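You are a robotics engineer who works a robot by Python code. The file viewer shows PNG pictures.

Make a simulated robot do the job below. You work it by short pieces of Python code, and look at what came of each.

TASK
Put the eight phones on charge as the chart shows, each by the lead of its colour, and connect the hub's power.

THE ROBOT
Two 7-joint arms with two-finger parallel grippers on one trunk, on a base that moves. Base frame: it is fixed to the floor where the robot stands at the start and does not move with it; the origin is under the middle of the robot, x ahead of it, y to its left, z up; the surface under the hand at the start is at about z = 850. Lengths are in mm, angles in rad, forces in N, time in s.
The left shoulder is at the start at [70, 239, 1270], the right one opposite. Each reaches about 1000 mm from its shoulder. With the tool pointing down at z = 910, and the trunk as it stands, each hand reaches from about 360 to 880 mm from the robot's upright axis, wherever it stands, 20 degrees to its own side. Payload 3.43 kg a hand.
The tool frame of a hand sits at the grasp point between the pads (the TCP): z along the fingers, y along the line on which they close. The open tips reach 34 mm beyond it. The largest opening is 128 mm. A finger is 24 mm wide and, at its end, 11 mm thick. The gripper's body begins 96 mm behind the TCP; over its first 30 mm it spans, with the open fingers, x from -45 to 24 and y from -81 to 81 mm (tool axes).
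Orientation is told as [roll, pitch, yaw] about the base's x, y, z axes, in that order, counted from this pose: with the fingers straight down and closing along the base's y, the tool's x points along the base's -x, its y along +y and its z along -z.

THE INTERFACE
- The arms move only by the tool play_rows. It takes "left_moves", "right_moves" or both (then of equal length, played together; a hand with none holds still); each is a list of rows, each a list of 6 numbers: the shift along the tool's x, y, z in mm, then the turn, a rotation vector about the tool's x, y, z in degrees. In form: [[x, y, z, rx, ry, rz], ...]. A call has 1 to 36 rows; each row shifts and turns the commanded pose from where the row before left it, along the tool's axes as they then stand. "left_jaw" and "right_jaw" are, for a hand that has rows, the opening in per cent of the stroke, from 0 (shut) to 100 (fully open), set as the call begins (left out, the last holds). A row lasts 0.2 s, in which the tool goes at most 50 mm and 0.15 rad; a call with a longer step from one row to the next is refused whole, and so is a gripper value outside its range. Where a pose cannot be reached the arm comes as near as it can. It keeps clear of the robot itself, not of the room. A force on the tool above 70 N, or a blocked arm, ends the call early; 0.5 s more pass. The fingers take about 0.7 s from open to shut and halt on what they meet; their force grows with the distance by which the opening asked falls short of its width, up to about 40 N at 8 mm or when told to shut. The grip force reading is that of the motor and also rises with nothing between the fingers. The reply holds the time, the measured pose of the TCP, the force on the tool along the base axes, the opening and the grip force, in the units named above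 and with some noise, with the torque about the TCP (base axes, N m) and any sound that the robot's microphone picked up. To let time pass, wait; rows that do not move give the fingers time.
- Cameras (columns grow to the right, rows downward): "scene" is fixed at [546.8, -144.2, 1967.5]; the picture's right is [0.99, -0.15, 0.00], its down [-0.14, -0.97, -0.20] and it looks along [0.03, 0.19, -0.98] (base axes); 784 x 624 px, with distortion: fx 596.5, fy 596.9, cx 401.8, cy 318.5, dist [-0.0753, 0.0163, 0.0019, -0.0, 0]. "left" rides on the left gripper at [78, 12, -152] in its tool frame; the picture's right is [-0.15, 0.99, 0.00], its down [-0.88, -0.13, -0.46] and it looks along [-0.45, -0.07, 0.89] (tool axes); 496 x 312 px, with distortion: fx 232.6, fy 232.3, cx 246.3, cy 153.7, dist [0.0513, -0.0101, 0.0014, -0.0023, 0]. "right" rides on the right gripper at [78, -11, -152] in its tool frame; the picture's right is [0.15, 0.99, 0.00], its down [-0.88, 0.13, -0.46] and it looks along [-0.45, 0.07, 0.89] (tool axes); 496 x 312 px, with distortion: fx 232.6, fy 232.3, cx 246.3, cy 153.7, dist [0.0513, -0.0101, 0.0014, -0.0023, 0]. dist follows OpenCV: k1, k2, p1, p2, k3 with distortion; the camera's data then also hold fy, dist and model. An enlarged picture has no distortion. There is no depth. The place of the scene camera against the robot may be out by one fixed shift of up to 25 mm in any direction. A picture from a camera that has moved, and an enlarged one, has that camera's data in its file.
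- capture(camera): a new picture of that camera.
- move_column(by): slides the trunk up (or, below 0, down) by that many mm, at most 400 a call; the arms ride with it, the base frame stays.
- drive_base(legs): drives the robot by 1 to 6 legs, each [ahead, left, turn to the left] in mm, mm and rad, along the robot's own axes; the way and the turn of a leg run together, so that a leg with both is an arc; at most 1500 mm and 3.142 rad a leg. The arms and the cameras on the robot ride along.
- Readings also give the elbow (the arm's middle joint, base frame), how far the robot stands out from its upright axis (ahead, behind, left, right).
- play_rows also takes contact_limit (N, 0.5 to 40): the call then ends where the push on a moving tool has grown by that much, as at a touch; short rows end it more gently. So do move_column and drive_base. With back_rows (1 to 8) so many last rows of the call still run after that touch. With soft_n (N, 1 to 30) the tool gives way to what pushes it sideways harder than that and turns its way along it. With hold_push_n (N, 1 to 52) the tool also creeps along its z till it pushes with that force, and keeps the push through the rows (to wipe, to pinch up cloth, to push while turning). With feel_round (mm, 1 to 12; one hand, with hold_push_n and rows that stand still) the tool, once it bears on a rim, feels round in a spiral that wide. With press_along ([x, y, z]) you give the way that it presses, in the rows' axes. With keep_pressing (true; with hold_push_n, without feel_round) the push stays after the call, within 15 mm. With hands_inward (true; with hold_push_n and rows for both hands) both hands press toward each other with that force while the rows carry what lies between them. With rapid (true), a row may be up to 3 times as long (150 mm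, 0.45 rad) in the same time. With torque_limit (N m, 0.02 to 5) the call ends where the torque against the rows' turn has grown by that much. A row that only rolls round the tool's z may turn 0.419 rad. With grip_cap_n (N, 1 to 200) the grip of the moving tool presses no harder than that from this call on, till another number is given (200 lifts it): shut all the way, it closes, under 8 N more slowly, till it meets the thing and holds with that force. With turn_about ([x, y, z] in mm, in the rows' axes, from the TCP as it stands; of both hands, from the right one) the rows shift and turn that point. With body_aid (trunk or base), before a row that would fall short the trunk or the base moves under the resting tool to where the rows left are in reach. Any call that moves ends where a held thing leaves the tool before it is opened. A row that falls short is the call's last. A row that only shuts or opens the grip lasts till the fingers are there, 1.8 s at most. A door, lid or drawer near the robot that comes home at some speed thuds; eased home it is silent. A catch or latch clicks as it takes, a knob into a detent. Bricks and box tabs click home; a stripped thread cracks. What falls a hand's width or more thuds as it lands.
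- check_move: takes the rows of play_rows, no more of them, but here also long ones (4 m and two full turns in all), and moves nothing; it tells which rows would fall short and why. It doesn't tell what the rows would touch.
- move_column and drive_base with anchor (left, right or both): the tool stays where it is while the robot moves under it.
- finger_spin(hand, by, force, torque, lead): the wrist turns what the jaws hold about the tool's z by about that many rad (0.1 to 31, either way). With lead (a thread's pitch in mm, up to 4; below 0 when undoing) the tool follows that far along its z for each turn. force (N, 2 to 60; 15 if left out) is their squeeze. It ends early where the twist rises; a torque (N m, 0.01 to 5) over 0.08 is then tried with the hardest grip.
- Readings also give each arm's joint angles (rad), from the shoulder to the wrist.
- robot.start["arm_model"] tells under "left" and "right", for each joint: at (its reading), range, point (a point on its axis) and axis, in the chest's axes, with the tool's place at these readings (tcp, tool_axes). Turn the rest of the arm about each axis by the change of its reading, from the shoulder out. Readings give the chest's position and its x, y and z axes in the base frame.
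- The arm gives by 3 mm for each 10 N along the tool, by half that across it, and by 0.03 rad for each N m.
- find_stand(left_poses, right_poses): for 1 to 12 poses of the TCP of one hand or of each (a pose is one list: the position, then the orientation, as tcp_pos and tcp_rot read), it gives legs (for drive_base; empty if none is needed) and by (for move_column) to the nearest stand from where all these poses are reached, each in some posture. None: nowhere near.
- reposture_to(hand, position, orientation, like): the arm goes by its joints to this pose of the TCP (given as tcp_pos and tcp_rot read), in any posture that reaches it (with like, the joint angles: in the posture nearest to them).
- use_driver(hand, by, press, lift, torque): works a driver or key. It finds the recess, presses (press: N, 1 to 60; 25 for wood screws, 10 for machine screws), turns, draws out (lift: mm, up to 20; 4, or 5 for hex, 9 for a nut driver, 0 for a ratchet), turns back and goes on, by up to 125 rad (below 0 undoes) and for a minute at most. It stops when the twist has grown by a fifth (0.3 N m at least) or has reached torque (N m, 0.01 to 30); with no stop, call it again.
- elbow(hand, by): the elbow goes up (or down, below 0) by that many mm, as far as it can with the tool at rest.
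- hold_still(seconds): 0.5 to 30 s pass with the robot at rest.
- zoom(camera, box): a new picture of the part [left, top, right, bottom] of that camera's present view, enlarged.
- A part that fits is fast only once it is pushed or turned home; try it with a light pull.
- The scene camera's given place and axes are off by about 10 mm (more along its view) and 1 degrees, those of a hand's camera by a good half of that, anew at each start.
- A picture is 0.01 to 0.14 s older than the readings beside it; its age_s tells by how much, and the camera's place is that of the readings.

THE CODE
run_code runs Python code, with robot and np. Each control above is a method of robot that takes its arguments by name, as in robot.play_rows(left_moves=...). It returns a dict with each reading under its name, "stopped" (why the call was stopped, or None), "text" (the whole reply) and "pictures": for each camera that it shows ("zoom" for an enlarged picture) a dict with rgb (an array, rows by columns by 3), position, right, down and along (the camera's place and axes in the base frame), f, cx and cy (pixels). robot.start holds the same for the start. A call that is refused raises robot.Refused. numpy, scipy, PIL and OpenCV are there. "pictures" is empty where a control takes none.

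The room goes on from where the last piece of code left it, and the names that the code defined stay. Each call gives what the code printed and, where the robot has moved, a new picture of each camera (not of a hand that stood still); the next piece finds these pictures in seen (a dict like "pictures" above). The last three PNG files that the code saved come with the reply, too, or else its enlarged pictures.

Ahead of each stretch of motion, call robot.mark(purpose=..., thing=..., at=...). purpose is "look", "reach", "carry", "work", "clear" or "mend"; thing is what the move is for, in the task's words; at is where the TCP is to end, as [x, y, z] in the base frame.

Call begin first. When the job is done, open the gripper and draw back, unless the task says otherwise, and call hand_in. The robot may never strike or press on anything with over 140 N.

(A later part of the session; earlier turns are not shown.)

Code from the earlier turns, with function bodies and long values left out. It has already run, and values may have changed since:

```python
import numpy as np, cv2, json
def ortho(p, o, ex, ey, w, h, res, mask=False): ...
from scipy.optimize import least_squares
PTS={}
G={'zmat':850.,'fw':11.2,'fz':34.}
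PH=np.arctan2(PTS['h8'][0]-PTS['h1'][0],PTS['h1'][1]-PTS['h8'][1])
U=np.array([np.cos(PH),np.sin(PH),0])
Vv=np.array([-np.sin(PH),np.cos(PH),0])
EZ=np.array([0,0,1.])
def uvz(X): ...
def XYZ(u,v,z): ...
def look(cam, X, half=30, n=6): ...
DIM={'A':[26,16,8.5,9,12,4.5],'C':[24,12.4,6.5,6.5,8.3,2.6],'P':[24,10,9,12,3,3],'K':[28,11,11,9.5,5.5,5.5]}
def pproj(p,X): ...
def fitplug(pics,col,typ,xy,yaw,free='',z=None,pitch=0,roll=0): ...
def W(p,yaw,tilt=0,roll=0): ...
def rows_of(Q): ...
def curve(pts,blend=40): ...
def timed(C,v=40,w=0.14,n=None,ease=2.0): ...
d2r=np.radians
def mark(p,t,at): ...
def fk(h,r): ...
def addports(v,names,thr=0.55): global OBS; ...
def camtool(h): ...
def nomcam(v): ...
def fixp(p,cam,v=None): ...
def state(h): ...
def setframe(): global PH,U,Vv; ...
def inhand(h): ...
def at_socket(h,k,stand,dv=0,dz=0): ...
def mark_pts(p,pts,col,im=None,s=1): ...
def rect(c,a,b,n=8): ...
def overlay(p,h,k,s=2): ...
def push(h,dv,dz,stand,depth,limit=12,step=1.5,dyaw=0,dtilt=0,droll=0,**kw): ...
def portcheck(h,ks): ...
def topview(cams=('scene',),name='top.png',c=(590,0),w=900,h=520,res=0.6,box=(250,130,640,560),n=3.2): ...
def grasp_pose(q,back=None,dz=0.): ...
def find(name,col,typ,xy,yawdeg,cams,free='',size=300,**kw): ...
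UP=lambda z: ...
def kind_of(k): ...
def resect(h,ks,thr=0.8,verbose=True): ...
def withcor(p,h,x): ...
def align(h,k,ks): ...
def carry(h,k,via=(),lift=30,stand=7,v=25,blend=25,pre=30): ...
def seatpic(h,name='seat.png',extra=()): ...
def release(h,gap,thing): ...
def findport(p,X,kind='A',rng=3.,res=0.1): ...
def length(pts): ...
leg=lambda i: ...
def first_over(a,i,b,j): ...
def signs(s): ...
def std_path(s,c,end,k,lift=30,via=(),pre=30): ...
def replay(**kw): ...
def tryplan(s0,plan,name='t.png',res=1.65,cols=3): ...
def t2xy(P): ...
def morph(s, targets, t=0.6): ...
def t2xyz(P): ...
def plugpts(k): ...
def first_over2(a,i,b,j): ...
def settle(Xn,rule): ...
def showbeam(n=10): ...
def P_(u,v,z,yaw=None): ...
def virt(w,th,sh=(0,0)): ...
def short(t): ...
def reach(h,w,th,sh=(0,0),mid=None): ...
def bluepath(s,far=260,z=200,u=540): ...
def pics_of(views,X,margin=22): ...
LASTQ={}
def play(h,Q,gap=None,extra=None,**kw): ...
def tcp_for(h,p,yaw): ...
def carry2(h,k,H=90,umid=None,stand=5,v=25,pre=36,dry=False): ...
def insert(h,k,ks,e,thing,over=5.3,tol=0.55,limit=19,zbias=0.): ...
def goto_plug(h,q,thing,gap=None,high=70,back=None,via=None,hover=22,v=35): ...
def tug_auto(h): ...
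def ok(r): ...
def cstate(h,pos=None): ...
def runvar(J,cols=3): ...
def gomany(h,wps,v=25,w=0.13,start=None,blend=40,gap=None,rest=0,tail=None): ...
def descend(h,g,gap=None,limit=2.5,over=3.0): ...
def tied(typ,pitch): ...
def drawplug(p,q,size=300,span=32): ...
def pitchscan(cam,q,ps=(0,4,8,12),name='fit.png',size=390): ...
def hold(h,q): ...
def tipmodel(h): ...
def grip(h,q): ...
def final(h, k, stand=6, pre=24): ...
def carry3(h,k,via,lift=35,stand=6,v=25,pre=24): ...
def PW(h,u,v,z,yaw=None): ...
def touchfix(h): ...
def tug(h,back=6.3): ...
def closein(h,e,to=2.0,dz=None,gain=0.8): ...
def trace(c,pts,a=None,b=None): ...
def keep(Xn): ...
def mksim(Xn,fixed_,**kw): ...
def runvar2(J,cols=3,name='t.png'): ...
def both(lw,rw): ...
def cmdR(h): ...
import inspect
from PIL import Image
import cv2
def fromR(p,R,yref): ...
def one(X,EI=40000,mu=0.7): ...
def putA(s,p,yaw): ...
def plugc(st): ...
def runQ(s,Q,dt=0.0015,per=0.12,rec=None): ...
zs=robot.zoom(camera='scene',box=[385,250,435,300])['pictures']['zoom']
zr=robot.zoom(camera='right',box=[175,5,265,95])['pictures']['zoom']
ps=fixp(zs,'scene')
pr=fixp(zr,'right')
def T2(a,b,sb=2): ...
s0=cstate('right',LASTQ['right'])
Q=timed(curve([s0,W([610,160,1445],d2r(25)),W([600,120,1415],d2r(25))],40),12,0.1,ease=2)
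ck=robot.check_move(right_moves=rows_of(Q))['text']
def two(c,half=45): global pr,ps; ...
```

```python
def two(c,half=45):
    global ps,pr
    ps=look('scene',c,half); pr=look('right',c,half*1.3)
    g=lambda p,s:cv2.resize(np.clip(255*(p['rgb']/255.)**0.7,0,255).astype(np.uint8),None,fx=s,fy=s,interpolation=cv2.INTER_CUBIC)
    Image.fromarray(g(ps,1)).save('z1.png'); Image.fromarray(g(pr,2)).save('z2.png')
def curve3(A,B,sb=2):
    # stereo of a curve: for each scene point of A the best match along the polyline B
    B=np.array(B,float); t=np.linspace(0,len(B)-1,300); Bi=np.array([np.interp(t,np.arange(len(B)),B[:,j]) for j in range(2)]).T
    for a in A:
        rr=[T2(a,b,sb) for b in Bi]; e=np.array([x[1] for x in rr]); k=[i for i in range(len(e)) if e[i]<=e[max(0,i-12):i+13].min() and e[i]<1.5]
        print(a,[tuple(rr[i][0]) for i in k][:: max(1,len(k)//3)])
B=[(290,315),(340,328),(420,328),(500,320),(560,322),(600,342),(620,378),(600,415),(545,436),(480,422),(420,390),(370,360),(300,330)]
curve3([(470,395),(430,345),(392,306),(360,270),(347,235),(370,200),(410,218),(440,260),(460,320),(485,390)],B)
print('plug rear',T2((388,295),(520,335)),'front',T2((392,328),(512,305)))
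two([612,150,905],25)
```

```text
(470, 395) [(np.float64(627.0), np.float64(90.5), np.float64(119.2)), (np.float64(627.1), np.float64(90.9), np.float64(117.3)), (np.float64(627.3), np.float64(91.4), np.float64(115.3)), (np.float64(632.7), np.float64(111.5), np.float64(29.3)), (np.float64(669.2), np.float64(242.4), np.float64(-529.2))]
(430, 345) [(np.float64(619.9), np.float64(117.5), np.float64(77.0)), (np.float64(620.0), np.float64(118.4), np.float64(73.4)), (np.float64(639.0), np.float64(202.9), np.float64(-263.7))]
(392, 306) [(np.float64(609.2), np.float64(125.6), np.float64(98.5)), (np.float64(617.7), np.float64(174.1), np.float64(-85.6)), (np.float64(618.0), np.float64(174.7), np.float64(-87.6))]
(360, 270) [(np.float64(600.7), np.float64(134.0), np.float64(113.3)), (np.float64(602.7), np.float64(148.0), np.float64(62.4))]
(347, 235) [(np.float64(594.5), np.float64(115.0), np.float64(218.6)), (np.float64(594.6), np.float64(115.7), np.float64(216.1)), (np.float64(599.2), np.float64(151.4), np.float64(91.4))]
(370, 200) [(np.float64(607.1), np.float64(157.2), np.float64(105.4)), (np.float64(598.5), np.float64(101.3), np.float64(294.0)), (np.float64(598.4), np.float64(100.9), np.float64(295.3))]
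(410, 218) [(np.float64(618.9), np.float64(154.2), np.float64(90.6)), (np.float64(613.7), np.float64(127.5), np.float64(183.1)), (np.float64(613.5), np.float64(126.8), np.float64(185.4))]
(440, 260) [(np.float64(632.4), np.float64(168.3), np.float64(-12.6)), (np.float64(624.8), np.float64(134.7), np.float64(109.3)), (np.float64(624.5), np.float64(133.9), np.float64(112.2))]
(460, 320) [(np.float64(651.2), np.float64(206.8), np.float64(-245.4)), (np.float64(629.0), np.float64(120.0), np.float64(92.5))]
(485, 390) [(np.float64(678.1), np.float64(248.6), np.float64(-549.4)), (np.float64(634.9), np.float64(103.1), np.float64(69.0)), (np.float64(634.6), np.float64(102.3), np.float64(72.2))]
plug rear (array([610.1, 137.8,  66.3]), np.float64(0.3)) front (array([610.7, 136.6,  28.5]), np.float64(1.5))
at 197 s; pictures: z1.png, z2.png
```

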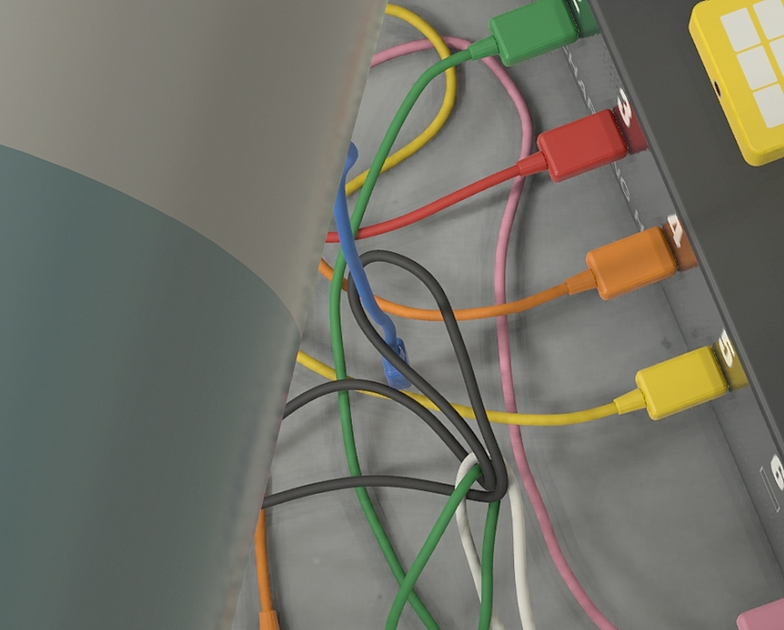

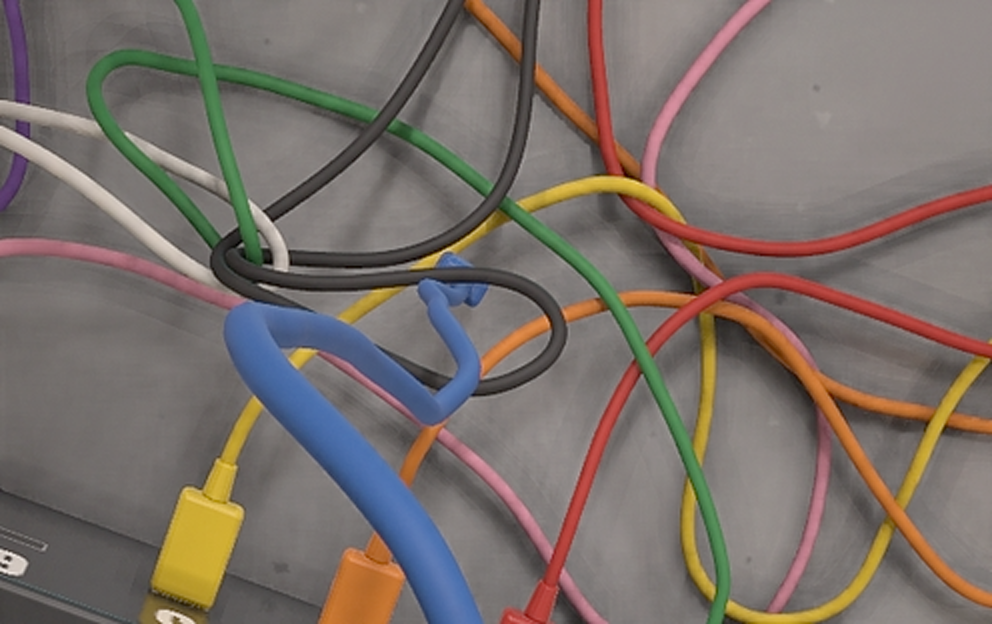

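```python
s0=cstate('right',LASTQ['right'])
e=s0.copy(); e[:3]+=[30,27,14]
Q=timed(curve([s0,e],40),6,0.1,ease=2); print(len(Q))
mark('mend','blue lead',Q[-1][:3])
r=play('right',Q)
two([612,140,925],40)
```

```text
11
t 199.2 stop None | pos [628.8, 144.7, 1427.8] rot [0.0, 0.004, 0.437] F [0.9, 0.2, -0.3] M [0.01, 0.0, -0.02] gap 14.8 grip 39.7 | right joints allow a turn about the tool's z of: [5.76, -0.524]
   err [-1.2 -2.3 -1.2] [ 0.04 -0.23  0.  ]
at 199 s; pictures: scene, right, z1.png, z2.png
```

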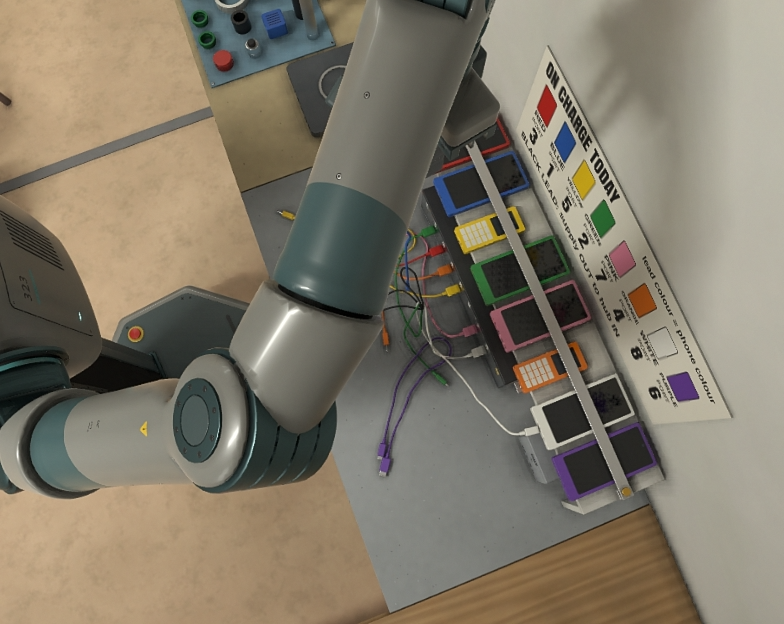

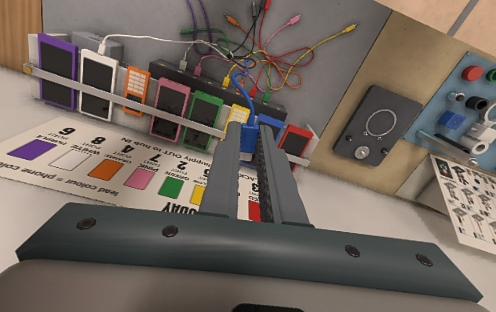

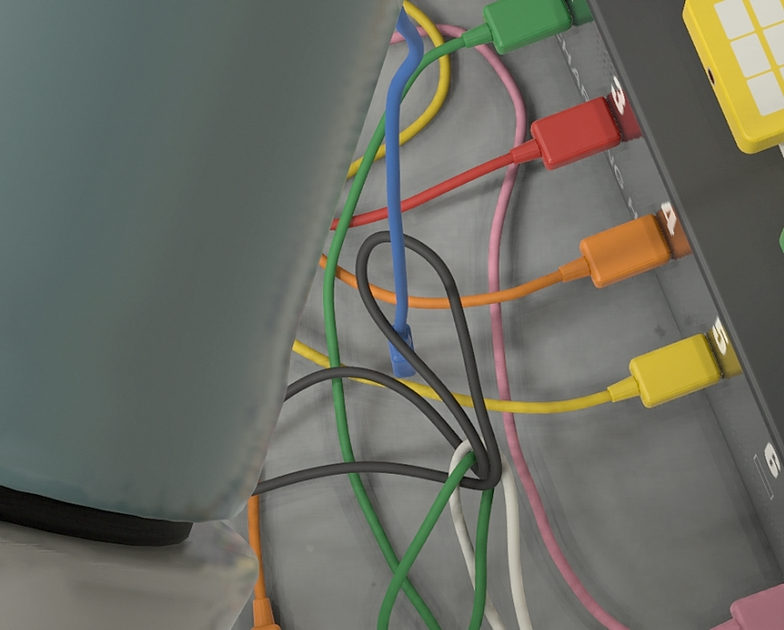

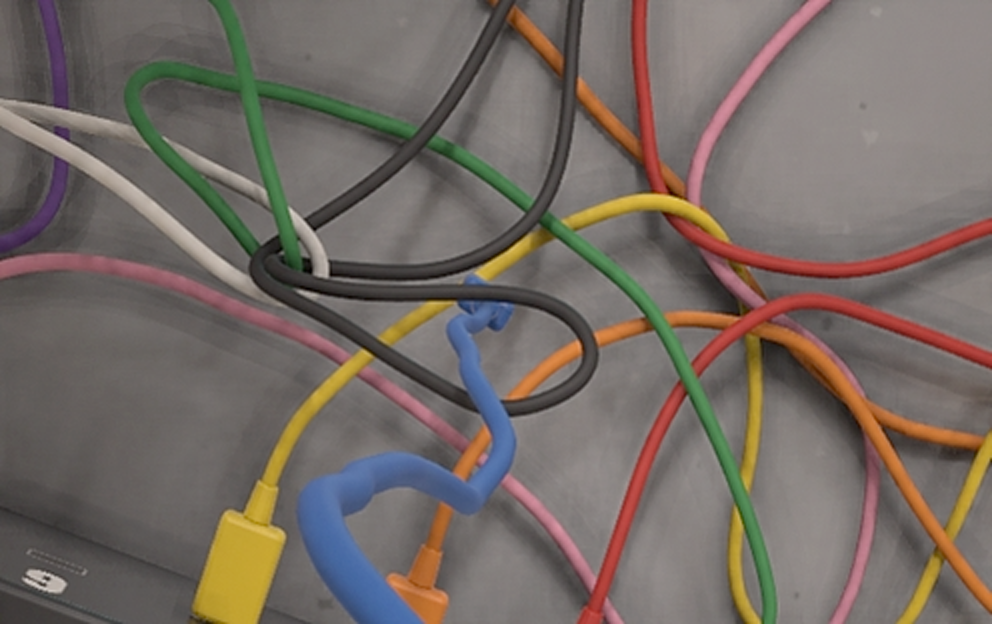

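```python
print('plug rear',T2((401,338),(488,312)),'front',T2((403,371),(478,286)))
print('loop',T2((385,236),(592,350)))
B=[(488,312),(470,322),(457,328),(465,360),(490,400),(505,440),(495,475),(470,502),(430,480),(380,468),(340,480),(315,500),(325,545),(360,600)]
def curve3(A,B,sb=2):
    B=np.array(B,float); t=np.linspace(0,len(B)-1,300); Bi=np.array([np.interp(t,np.arange(len(B)),B[:,j]) for j in range(2)]).T
    for a in A:
        rr=[T2(a,b,sb) for b in Bi]; e=np.array([x[1] for x in rr]); k=[i for i in range(len(e)) if e[i]<=e[max(0,i-12):i+13].min() and e[i]<1.5]
        print(a,[rr[i][0].tolist() for i in k][:: max(1,len(k)//3)])
curve3([(401,325),(402,300),(399,260),(394,210),(392,150),(395,95),(415,50),(408,20)],B)
print(np.round(pr['position']-[0,0,G['zmat']]))
```

```text
plug rear (array([614.1, 136.9,  66.5]), np.float64(0.5)) front (array([613.7, 133.6,  38.2]), np.float64(1.2))
loop (array([608.4, 157.3, 108.1]), np.float64(6.4))
(401, 325) [[613.4, 135.4, 87.3]]
(402, 300) [[612.7, 131.6, 128.7]]
(399, 260) [[610.5, 126.7, 187.4]]
(394, 210) [[608.7, 126.8, 234.3]]
(392, 150) [[608.4, 130.7, 272.9]]
(395, 95) [[609.5, 135.0, 302.3], [609.6, 135.2, 301.6]]
(415, 50) [[613.6, 132.8, 338.8], [612.3, 124.7, 362.1]]
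(408, 20) [[611.1, 130.2, 367.1], [610.9, 128.8, 370.9], [609.0, 118.5, 399.3], [608.9, 117.9, 400.9]]
[563.  98. 737.]
at 199 s; pictures: none, as the robot has not moved
```

```python
s0=cstate('right',LASTQ['right'])
m=s0.copy(); m[:3]+=[0,6,18]
e=s0.copy(); e[:3]+=[0,7,100]
Q=timed(curve([s0,m,e],20),8,0.1,ease=2); print(len(Q))
ck=robot.check_move(right_moves=rows_of(Q))['text']; print(ck)
if 'every row' in ck:
    mark('mend','blue lead',Q[-1][:3])
    r=play('right',Q)
    two([612,140,965],40)
```

```text
16
every row is in reach
t 202.6 stop None | pos [627.5, 153.3, 1529.6] rot [-0.004, -0.004, 0.435] F [-0.3, 0.3, -1.0] M [0.0, 0.04, 0.02] gap 14.8 grip 40.4 | right joints allow a turn about the tool's z of: [5.934, 0.0]
   err [-2.5 -0.7  0.6] [-0.08  0.23 -0.23]
at 203 s; pictures: scene, right, z1.png, z2.png
```

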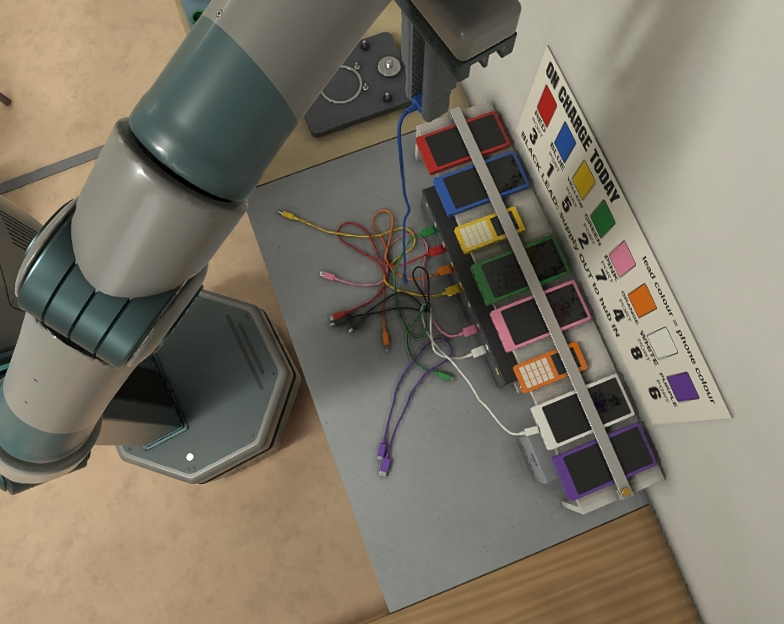

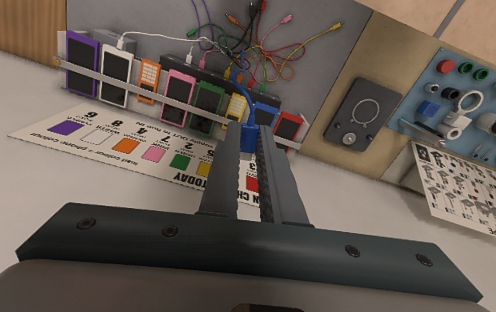

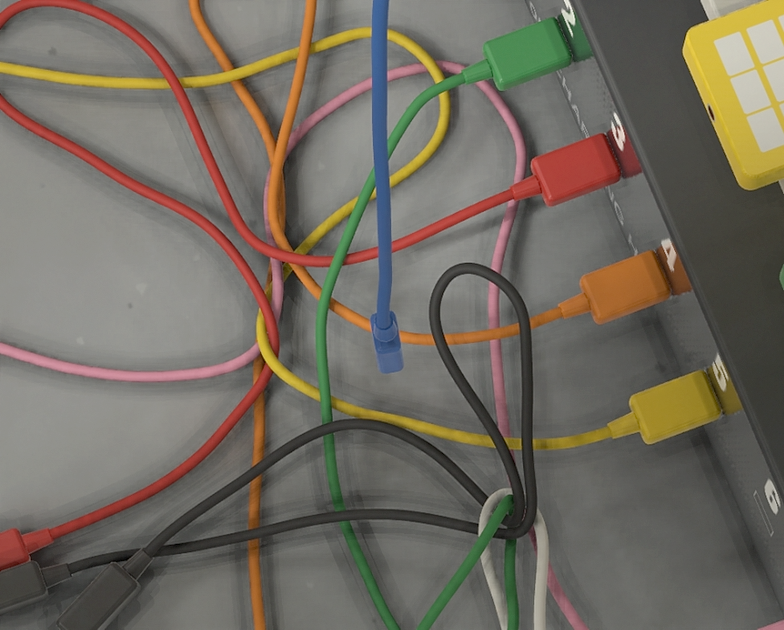

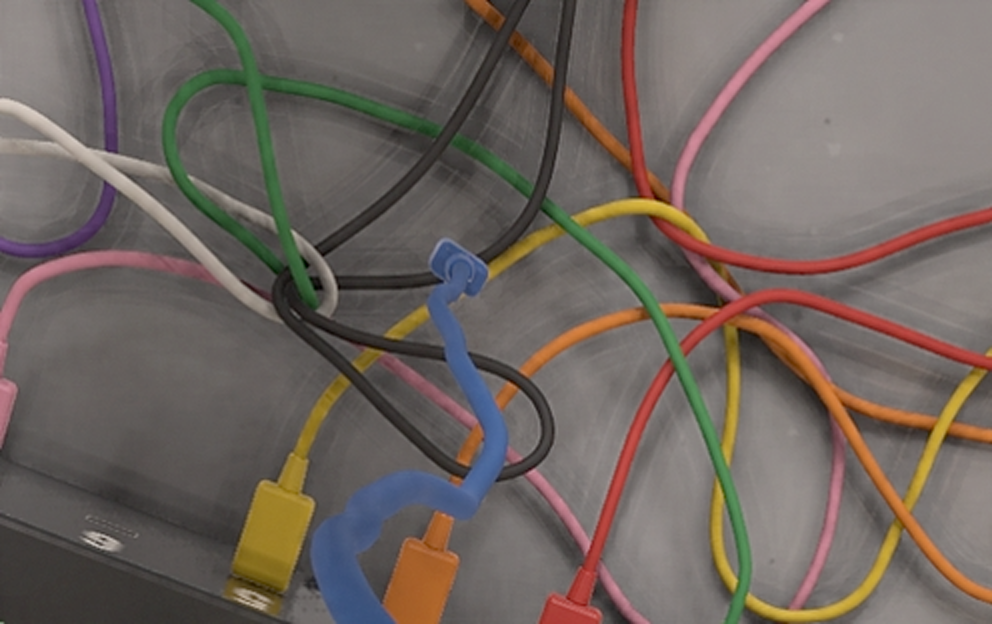

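```python
import ropesim as rs, copy
s0=cstate('right',LASTQ['right']); pA=plugc(s0); d=np.array([np.cos(s0[3]),np.sin(s0[3]),0])
pts=np.array([pA+12*d,pA-18*d,pA-34*d+[0,0,-25],pA-28*d+[0,0,-90],pA-26*d+[0,0,-300],pA-26*d+[0,0,-520]])
L=np.r_[0,np.cumsum(np.linalg.norm(np.diff(pts,axis=0),axis=1))]
X=np.array([np.interp(np.linspace(0,L[-1],rs.N),L,pts[:,j]) for j in range(3)]).T
sb=one(X); sb.L[:]=555/(rs.N-1); putA(sb,pA,s0[3]); sb.run(1.5); print(sb.x[-1]-[s0[0],s0[1],0])
def HP(u,v,z,yaw):
    y=d2r(yaw); p=u*U+v*Vv+24*np.array([np.cos(y),np.sin(y),0]); return W([p[0],p[1],z],y)
def blueQ(wp):
    k='h1'; wps=[s0]+wp+[at_socket('right',k,40),at_socket('right',k,24)]
    return timed(curve(wps,[60]*len(wp)+[18]),27,0.12)
cands=[[HP(570,215,1440,-50),HP(565,240,1395,-51),HP(565,340,1290,-51),HP(600,385,1220,-45),HP(645,350,1150,-30),HP(650,230,1040,-5),PW('right',660,150,75,13)],
       [HP(570,215,1440,-50),HP(565,240,1395,-51),HP(565,370,1280,-51),HP(610,410,1190,-45),HP(655,360,1110,-30),HP(655,230,1010,-5),PW('right',660,150,65,13)],
       [HP(570,225,1440,-50),HP(560,250,1395,-51),HP(560,380,1260,-51),HP(640,390,1140,-40),HP(660,240,1010,-10),PW('right',660,150,65,13)]]
im=np.full((700,1500,3),120,np.uint8); px=lambda p:(int((560-p[1])*2),int((760-p[0])*2))
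for j,wp in enumerate(cands):
    Q=blueQ(wp); s1=copy.deepcopy(sb); rec=[]; runQ(s1,Q,per=0.15,rec=rec); s1.run(0.3)
    dd=s1.x[-1]-s1.x[-4]
    print(len(Q),uvz(s1.x[-2]).round(),np.degrees(np.arctan2(dd[1],dd[0])).round(), robot.check_move(right_moves=rows_of(Q[np.unique(np.linspace(0,len(Q)-1,min(len(Q),37)).round().astype(int))]))['text'][:160])
    for a,b in zip(s1.x[:-1],s1.x[1:]): cv2.line(im,px(a),px(b),[(0,0,255),(0,255,255),(255,255,0)][j],3)
for P in ([(399,333),(470,285),(560,262),(640,265)],[(560,265),(515,300),(495,275)],[(570,285),(590,315),(608,295)],[(500,499),(694,560)],[XYZ(721,155,0)[:2],XYZ(721,0,0)[:2]],[XYZ(388,300,0)[:2],XYZ(760,300,0)[:2]]):
    for a,b in zip(P[:-1],P[1:]): cv2.line(im,px(a),px(b),(255,120,0),2)
Image.fromarray(im).save('sim.png')
```

```text
[-19.73  -9.31 123.27]
39 [584. 155.   4.] -64.0 every row is in reach
41 [584. 157.   4.] -64.0 every row is in reach
40 [584. 164.   4.] -63.0 every row is in reach
at 203 s; pictures: scene, sim.png
```

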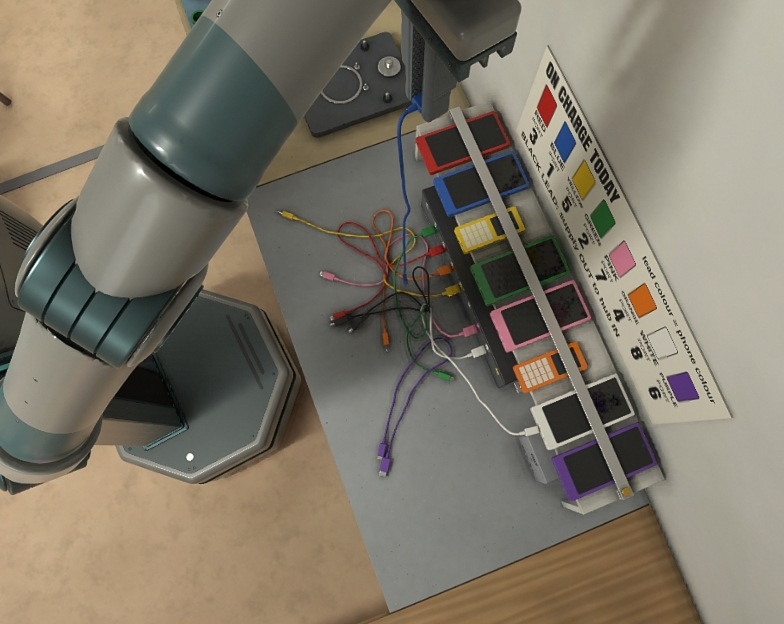

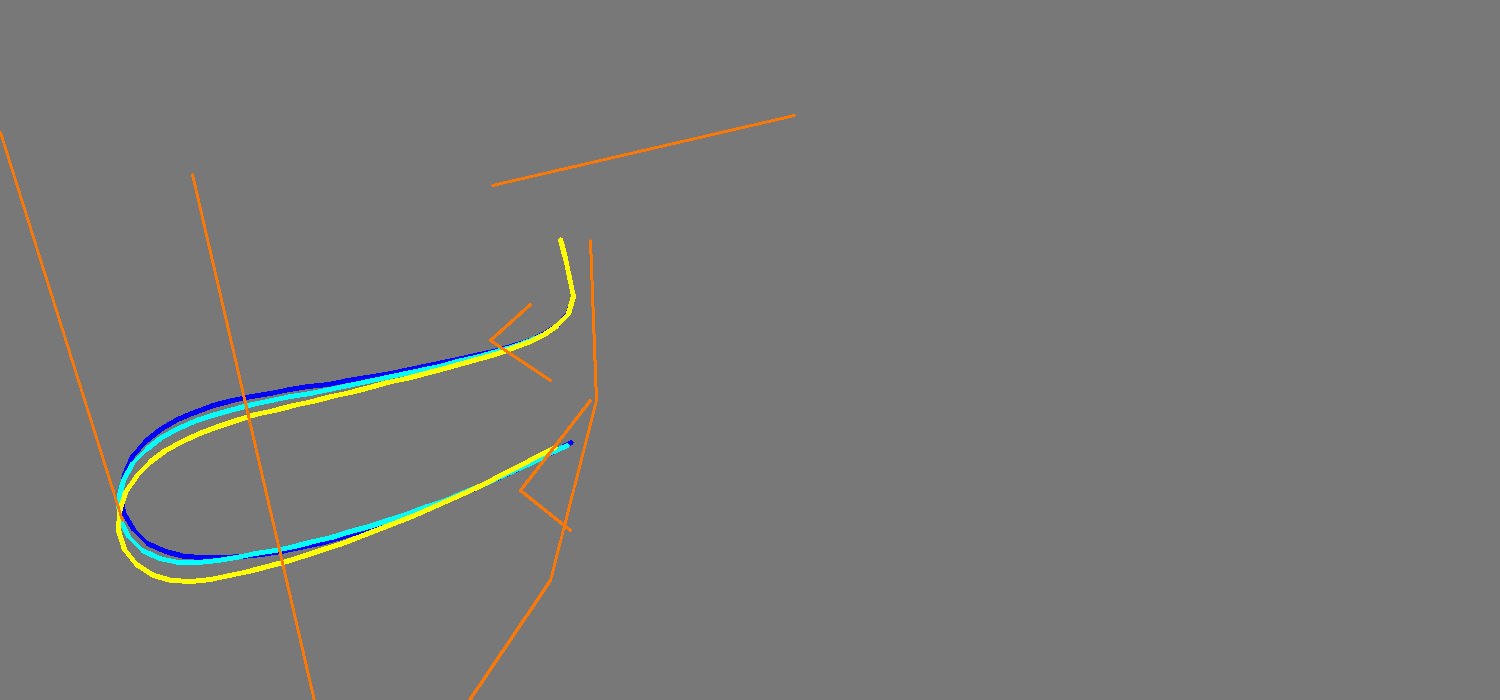

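```python
Q=timed(curve([s0,HP(590,200,1490,-25),HP(565,245,1420,-51)],60),18,0.12,ease=3); print(len(Q))
ck=robot.check_move(right_moves=rows_of(Q))['text']; print(ck)
if 'every row' in ck:
    mark('carry','blue lead',at_socket('right','h1',6))
    r=play('right',Q)
    two(XYZ(565,245,890),50)
```

```text
19
every row is in reach
t 206.7 stop None | pos [507.1, 344.8, 1419.9] rot [0.001, -0.005, -0.887] F [0.6, -0.4, -0.2] M [-0.01, -0.01, 0.0] gap 14.5 grip 39.6 | right joints allow a turn about the tool's z of: [4.189, -2.094]
   err [-3.1  -2.79 -0.1 ] [0.18 0.29 0.06]
at 207 s; pictures: scene, right, z1.png, z2.png
```

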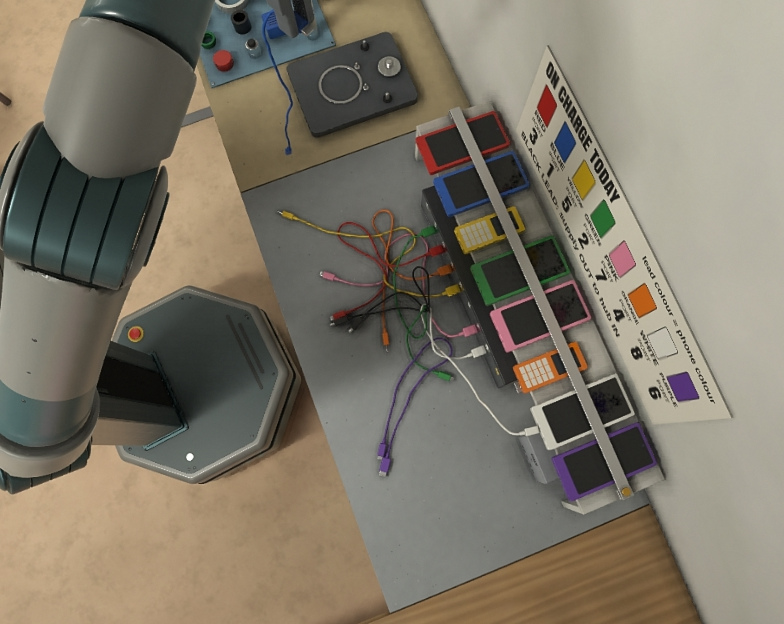

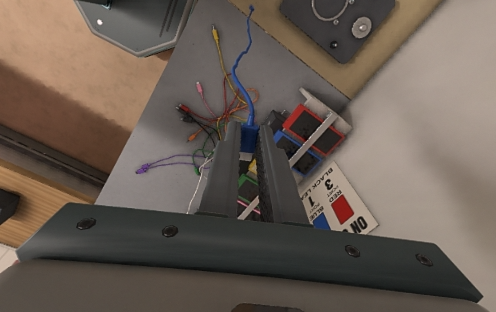

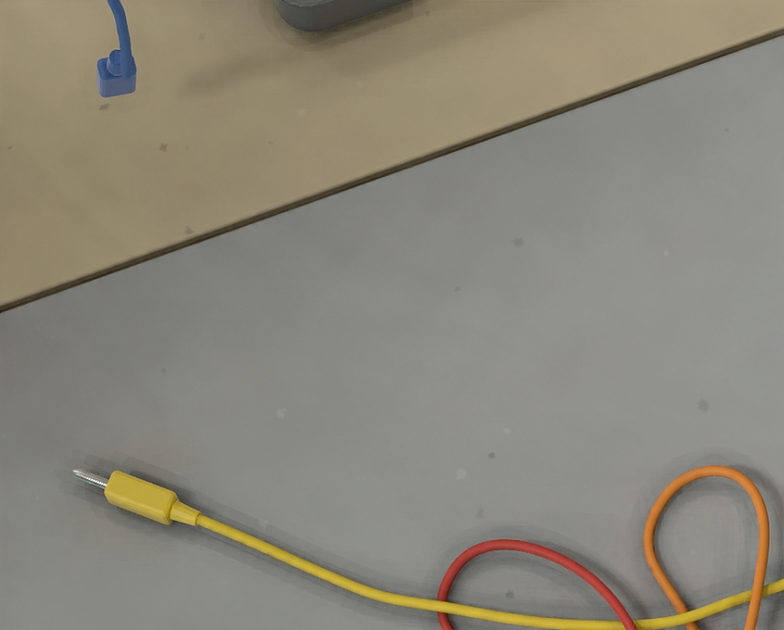

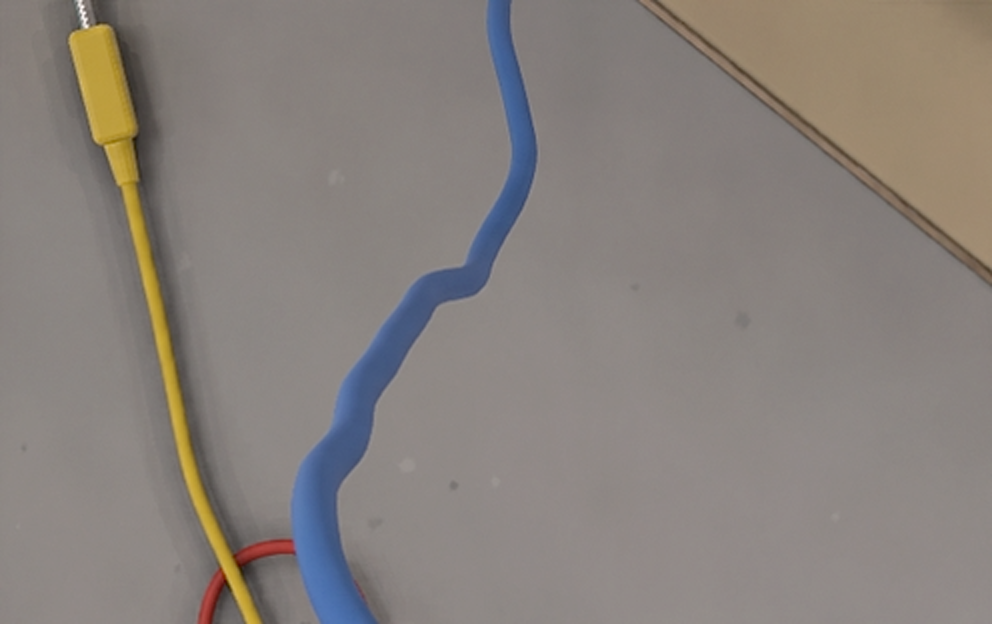

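```python
import time
tl=[]
for i in range(8):
    r=robot.capture(camera='scene'); im=r['pictures']['scene']['rgb'][100:260,240:420]
    tl.append(cv2.resize(im,None,fx=2,fy=2,interpolation=cv2.INTER_CUBIC)); print(r.get('time_s'), r['pictures']['scene'].get('age_s'), r['text'][:80].replace('\n',' '))
    time.sleep(0.15)
Image.fromarray(np.vstack([np.hstack(tl[:4]),np.hstack(tl[4:])])).save('z1.png')
```

```text
None 0.059 taken
None 0.099 taken
None 0.072 taken
None 0.083 taken
None 0.057 taken
None 0.087 taken
None 0.104 taken
None 0.068 taken
at 212 s; pictures: z1.png
```

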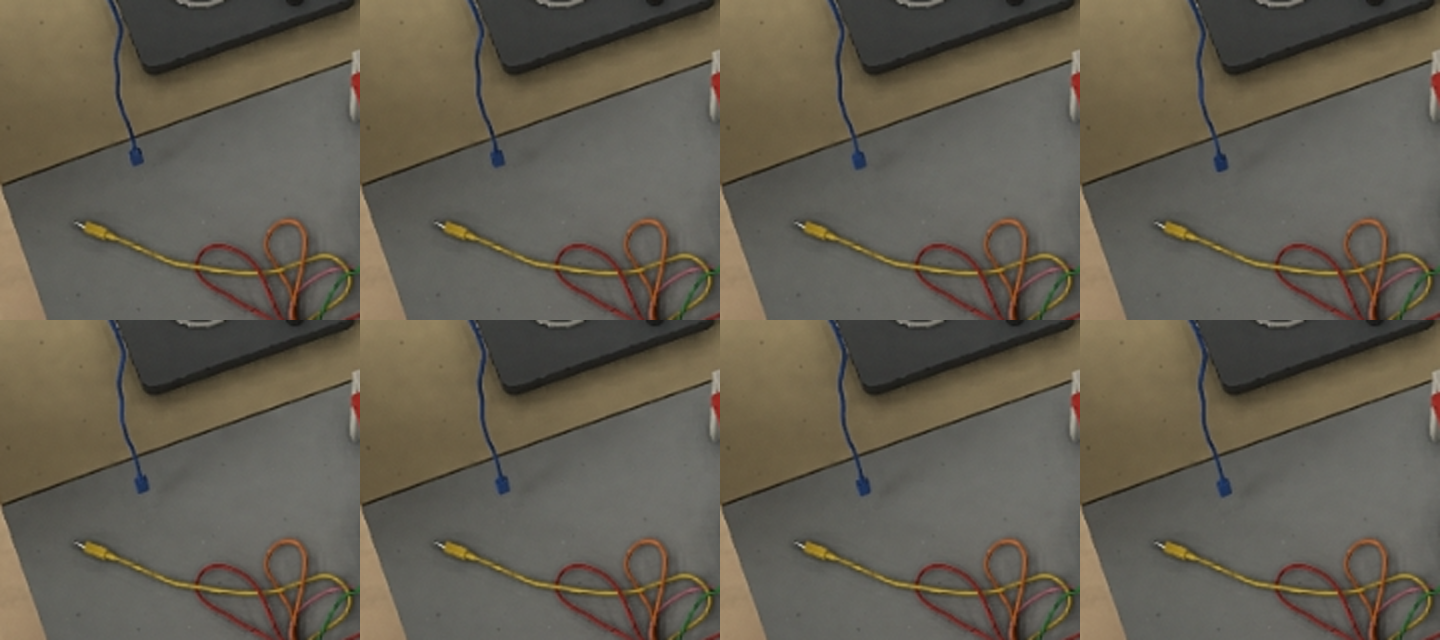

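```python
time.sleep(1.0)
two([470,385,890],45)
```

```text
at 212 s; pictures: z1.png, z2.png
```

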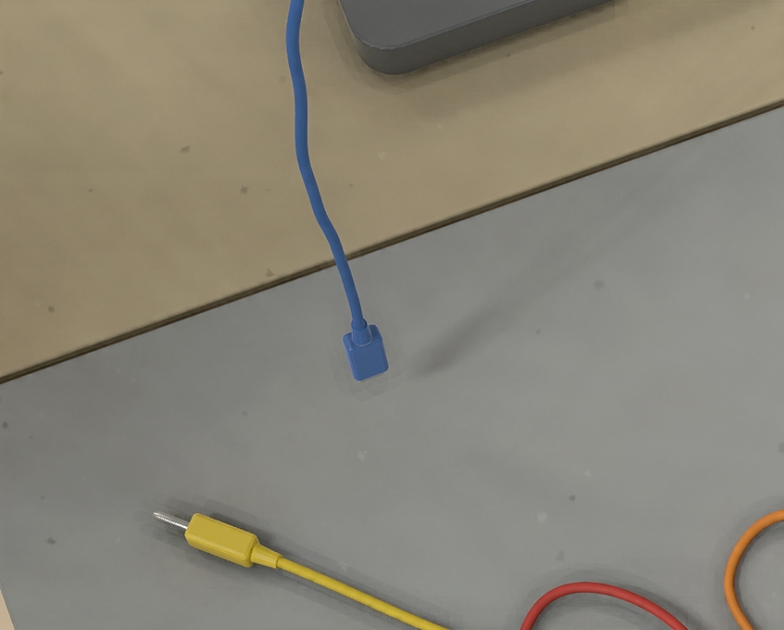

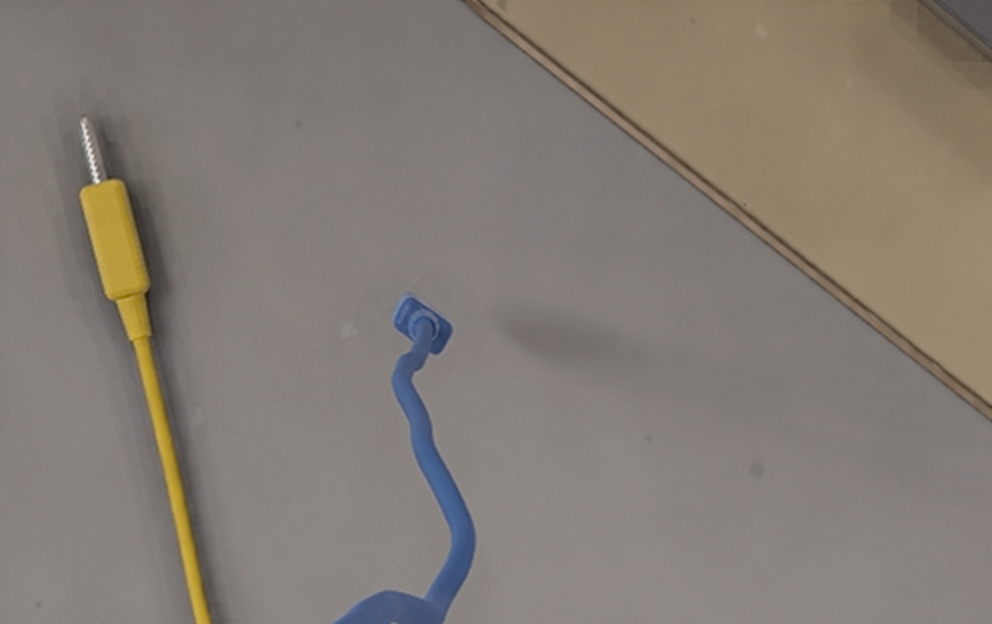

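```python
print(uvz(T2((362,338),(423,323))[0]))
s0=cstate('right',LASTQ['right'])
wp=[HP(570,252,1380,-51),HP(570,375,1270,-51),HP(615,410,1185,-42),HP(655,360,1110,-28),HP(655,230,1010,-3),PW('right',660,150,65,13)]
wps=[s0]+wp+[at_socket('right','h1',40),at_socket('right','h1',24)]
Q=timed(curve(wps,[25]+[60]*5+[18]),22,0.1); Q=np.vstack([Q,final('right','h1',6,24)]); print(len(Q))
ck=robot.check_move(right_moves=rows_of(Q[np.unique(np.linspace(0,len(Q)-1,min(len(Q),37)).round().astype(int))]))['text']; print(ck)
if 'every row' in ck:
    mark('carry','blue lead',at_socket('right','h1',6))
    r=play('right',Q[:33])
    if r['stopped'] is None: r=play('right',Q[32:])
    e=align('right','h1',['h1'])
    topview()
```

```text
[530.79 259.05  59.  ]
39
every row is in reach
t 219.1 stop None | pos [611.4, 276.8, 928.2] rot [0.0, 0.001, 0.222] F [-0.2, 0.7, -0.5] M [-0.02, 0.02, 0.05] gap 14.8 grip 40.0 | right joints allow a turn about the tool's z of: [5.061, -1.047]
   err [ 0.41 -3.27 -1.28] [-0.31 -0.17  0.  ]
t 220.7 stop None | pos [644.6, 277.5, 923.8] rot [-0.002, 0.002, 0.222] F [0.0, -0.6, 0.2] M [-0.01, 0.01, -0.02] gap 14.8 grip 39.6 | right joints allow a turn about the tool's z of: [5.236, -0.873]
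   err [-0.35 -3.37  1.53] [-0.33 -0.23 -0.11]
resect [] shift [0. 0. 0.] rot [0. 0. 0.] res 0
tip-socket [-7.23 -3.39  1.44] raw [-7.23 -3.39  1.44] lift 40.89999999999998 yaw,tilt,roll err [-0.33 -0.23 -0.11]
at 221 s; pictures: scene, right, align.png, top.png
```

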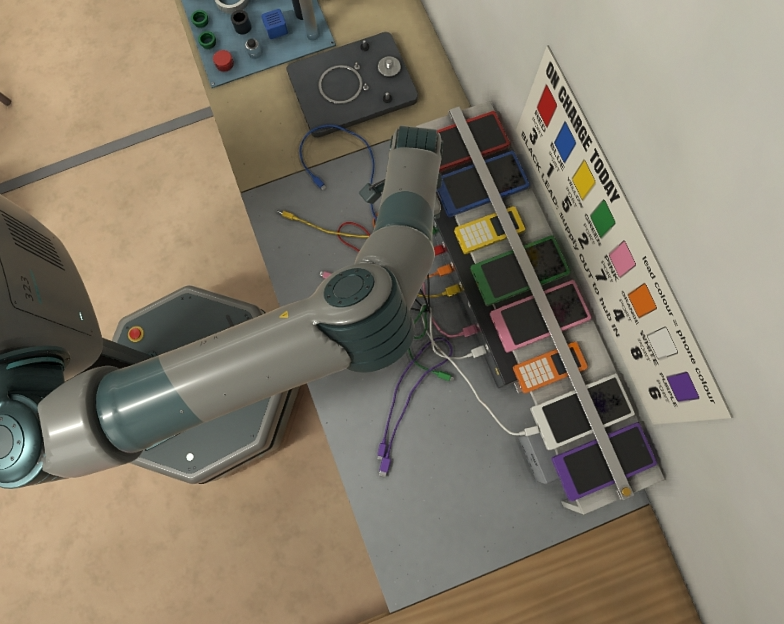

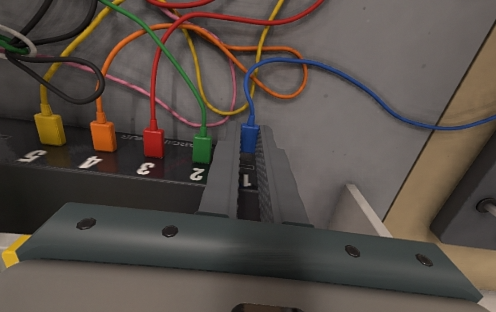

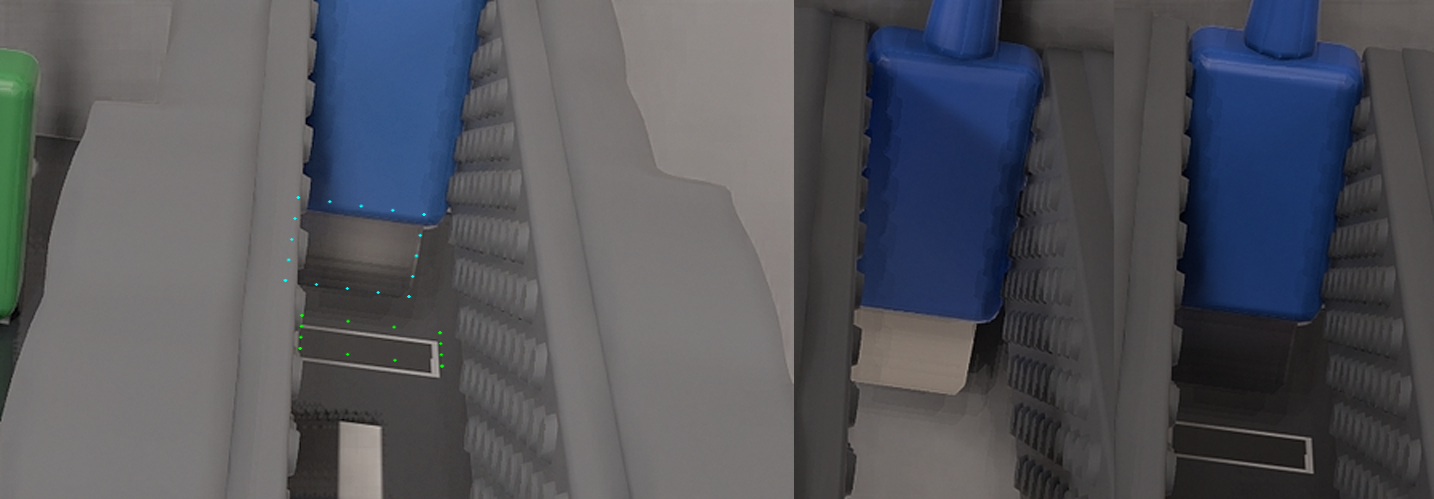

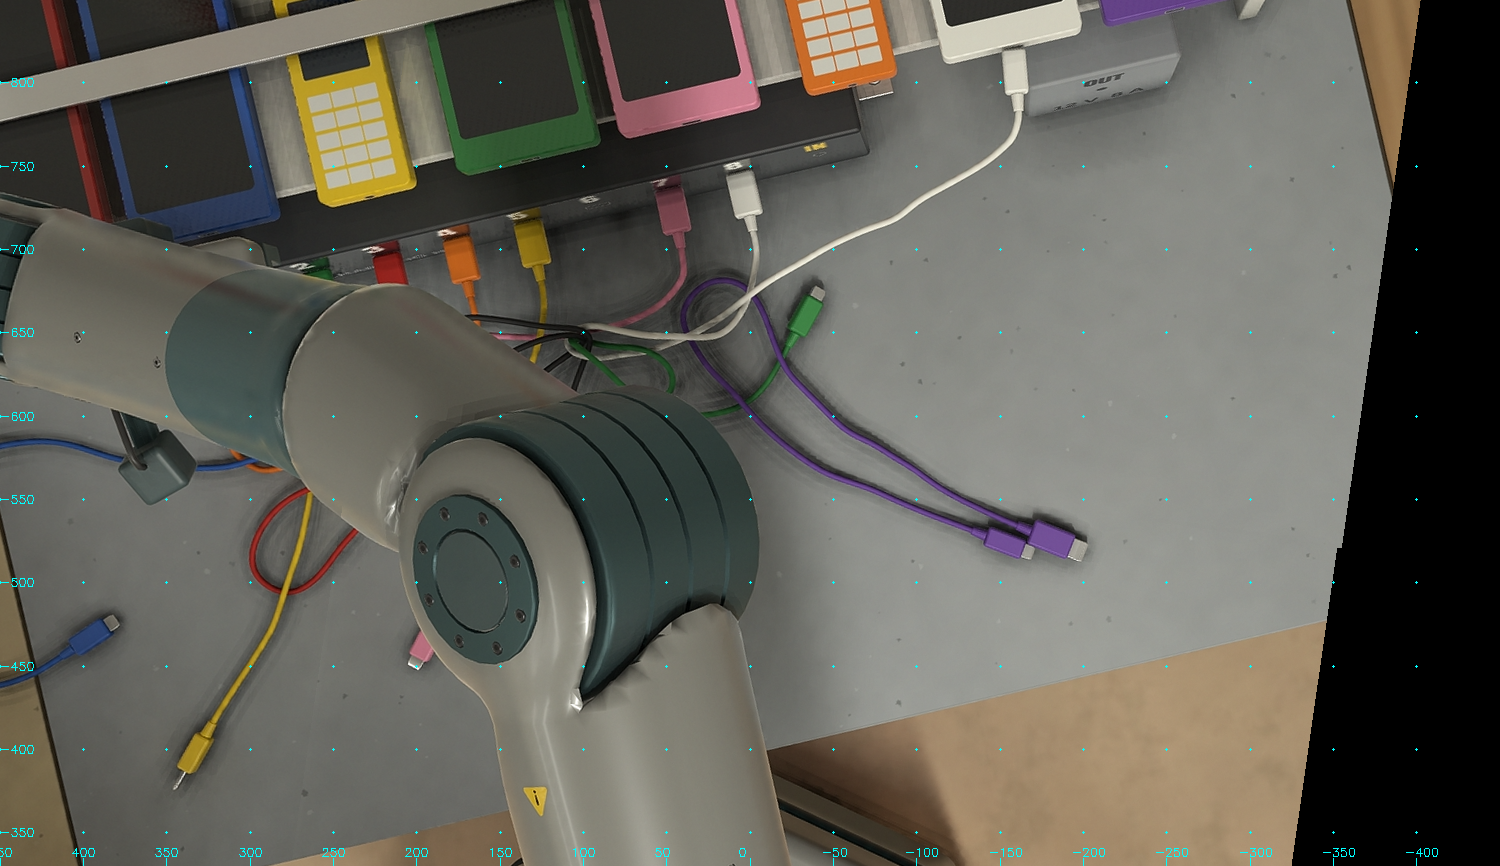

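```python
SEATED={'h2':('green','A'),'h3':('red','A'),'h4':('orange','A'),'h5':('yellow','A'),'h7':('pink','A'),'h8':('white','A'),'white':('white','C')}
def findhalf(p,X,kind,side,rng=3.,res=0.1):
    w,h={'A':(14.0,6.5),'C':(10.3,4.7),'K':(7.5,7.5),'P':(5.4,5.4)}[kind]
    im,m=ortho(p,X,-Vv,-EZ,w+2*rng+6,h+2*rng+6,res,True)
    pad=3 if kind in'AK' else 1.2
    g=im.astype(np.float32).min(2) if kind in'AK' else im.astype(np.float32).mean(2)
    nx,ny=int((w+pad)/res)|1,int((h+pad)/res)|1
    xx,yy=np.meshgrid((np.arange(nx)-nx//2)*res,(np.arange(ny)-ny//2)*res)
    dd=np.hypot(xx,yy)-w/2 if kind in'KP' else np.maximum(np.abs(xx)-w/2,np.abs(yy)-h/2)
    T=np.exp(-(dd/0.45)**2) if kind in 'AK' else np.maximum(np.exp(-(dd/0.45)**2),0.7/(1+np.exp(-(dd+0.45)/0.15)))
    cut=int(nx*0.42); x0=0 if side>0 else cut; T=T[:,:nx-cut] if side>0 else T[:,cut:]
    c=cv2.matchTemplate(g,T.astype(np.float32),cv2.TM_CCOEFF_NORMED)
    Y,Xg=np.mgrid[:c.shape[0],:c.shape[1]]; ox=((Xg-x0+nx//2)-(g.shape[1]-1)/2)*res; oy=((Y+ny//2)-(g.shape[0]-1)/2)*res
    c[(np.abs(ox)>rng)|(np.abs(oy)>rng+1.5)]=-1
    y,x=np.unravel_index(c.argmax(),c.shape)
    return X-Vv*ox[y,x]-EZ*oy[y,x],float(c.max())
def resect(h,ks,thr=0.8,verbose=True):
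    obs=[]
    for k in ks:
        if k in SEATED:
            col,typ=SEATED[k]; X=PTS[k]-U*(DIM[typ][0]/2+0.25)
            try: p=look(h,X,half=22)
            except Exception as e: continue
            q=fitplug([p],col,typ,X[:2],PH,z=X[2]); Xf=np.array([q['x'],q['y'],q['z']])
            if verbose: print('  plug',k,uvz(Xf-X),'yaw %.1f score %.2f'%(np.degrees(q['yaw']-PH),q['score']))
            if np.linalg.norm(Xf-X)<4: obs.append((k,p,pproj(p,Xf[None])[0],X,1.6))
            continue
        try: p=look(h,PTS[k],half=10)
        except Exception as e: continue
        r=findport(p,PTS[k],kind_of(k),rng=4)
        if not(r and r[1]>thr): r=findhalf(p,PTS[k],kind_of(k),1 if h=='right' else -1)
        if verbose and r: print('  port',k,uvz(r[0]-PTS[k]),'%.2f'%r[1])
        if r and r[1]>thr-0.1: obs.append((k,p,pproj(p,r[0][None])[0],PTS[k],1.))
    def res(x):
        out=[]
        for k,p,uv,X,s in obs:
            q=withcor(p,h,x); out+=list((pproj(q,X[None])[0]-uv)/(p['f']*0.0004*s))
        return np.r_[out,x[:3]/np.array([0.8,0.8,0.5]),x[3:]/0.0018]
    x=least_squares(res,np.zeros(6),x_scale=[1,1,1,.002,.002,.002],loss='soft_l1',f_scale=2).x
    if verbose: print('resect',[o[0] for o in obs],'shift',uvz(x[:3]),'rot',np.degrees(x[3:]),'res',res(x)[:-6].round(1) if obs else 0)
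    return x
e=align('right','h1',['h1','h2','h3','h4','h5'])
```

```text
port h1 [ 0.   -0.65  2.  ] 0.89
  plug h2 [ 1.68 -0.93  0.  ] yaw -0.9 score 0.41
  plug h3 [ 1.82 -1.15  0.  ] yaw 0.0 score 0.52
  plug h4 [ 1.82 -1.35  0.  ] yaw 0.1 score 0.51
  plug h5 [ 1.44 -1.45  0.  ] yaw -1.1 score 0.44
resect ['h1', 'h2', 'h3', 'h4', 'h5'] shift [-0.83  0.66 -0.92] rot [ 0.07  0.01 -0.11] res [-1.2  1.7  1.1 -1.7  0.9 -1.9  0.3 -1.3 -0.3  2. ]
tip-socket [-8.06 -2.74  0.52] raw [-7.23 -3.39  1.44] lift 40.89999999999998 yaw,tilt,roll err [-0.33 -0.23 -0.11]
at 221 s; pictures: align.png
```

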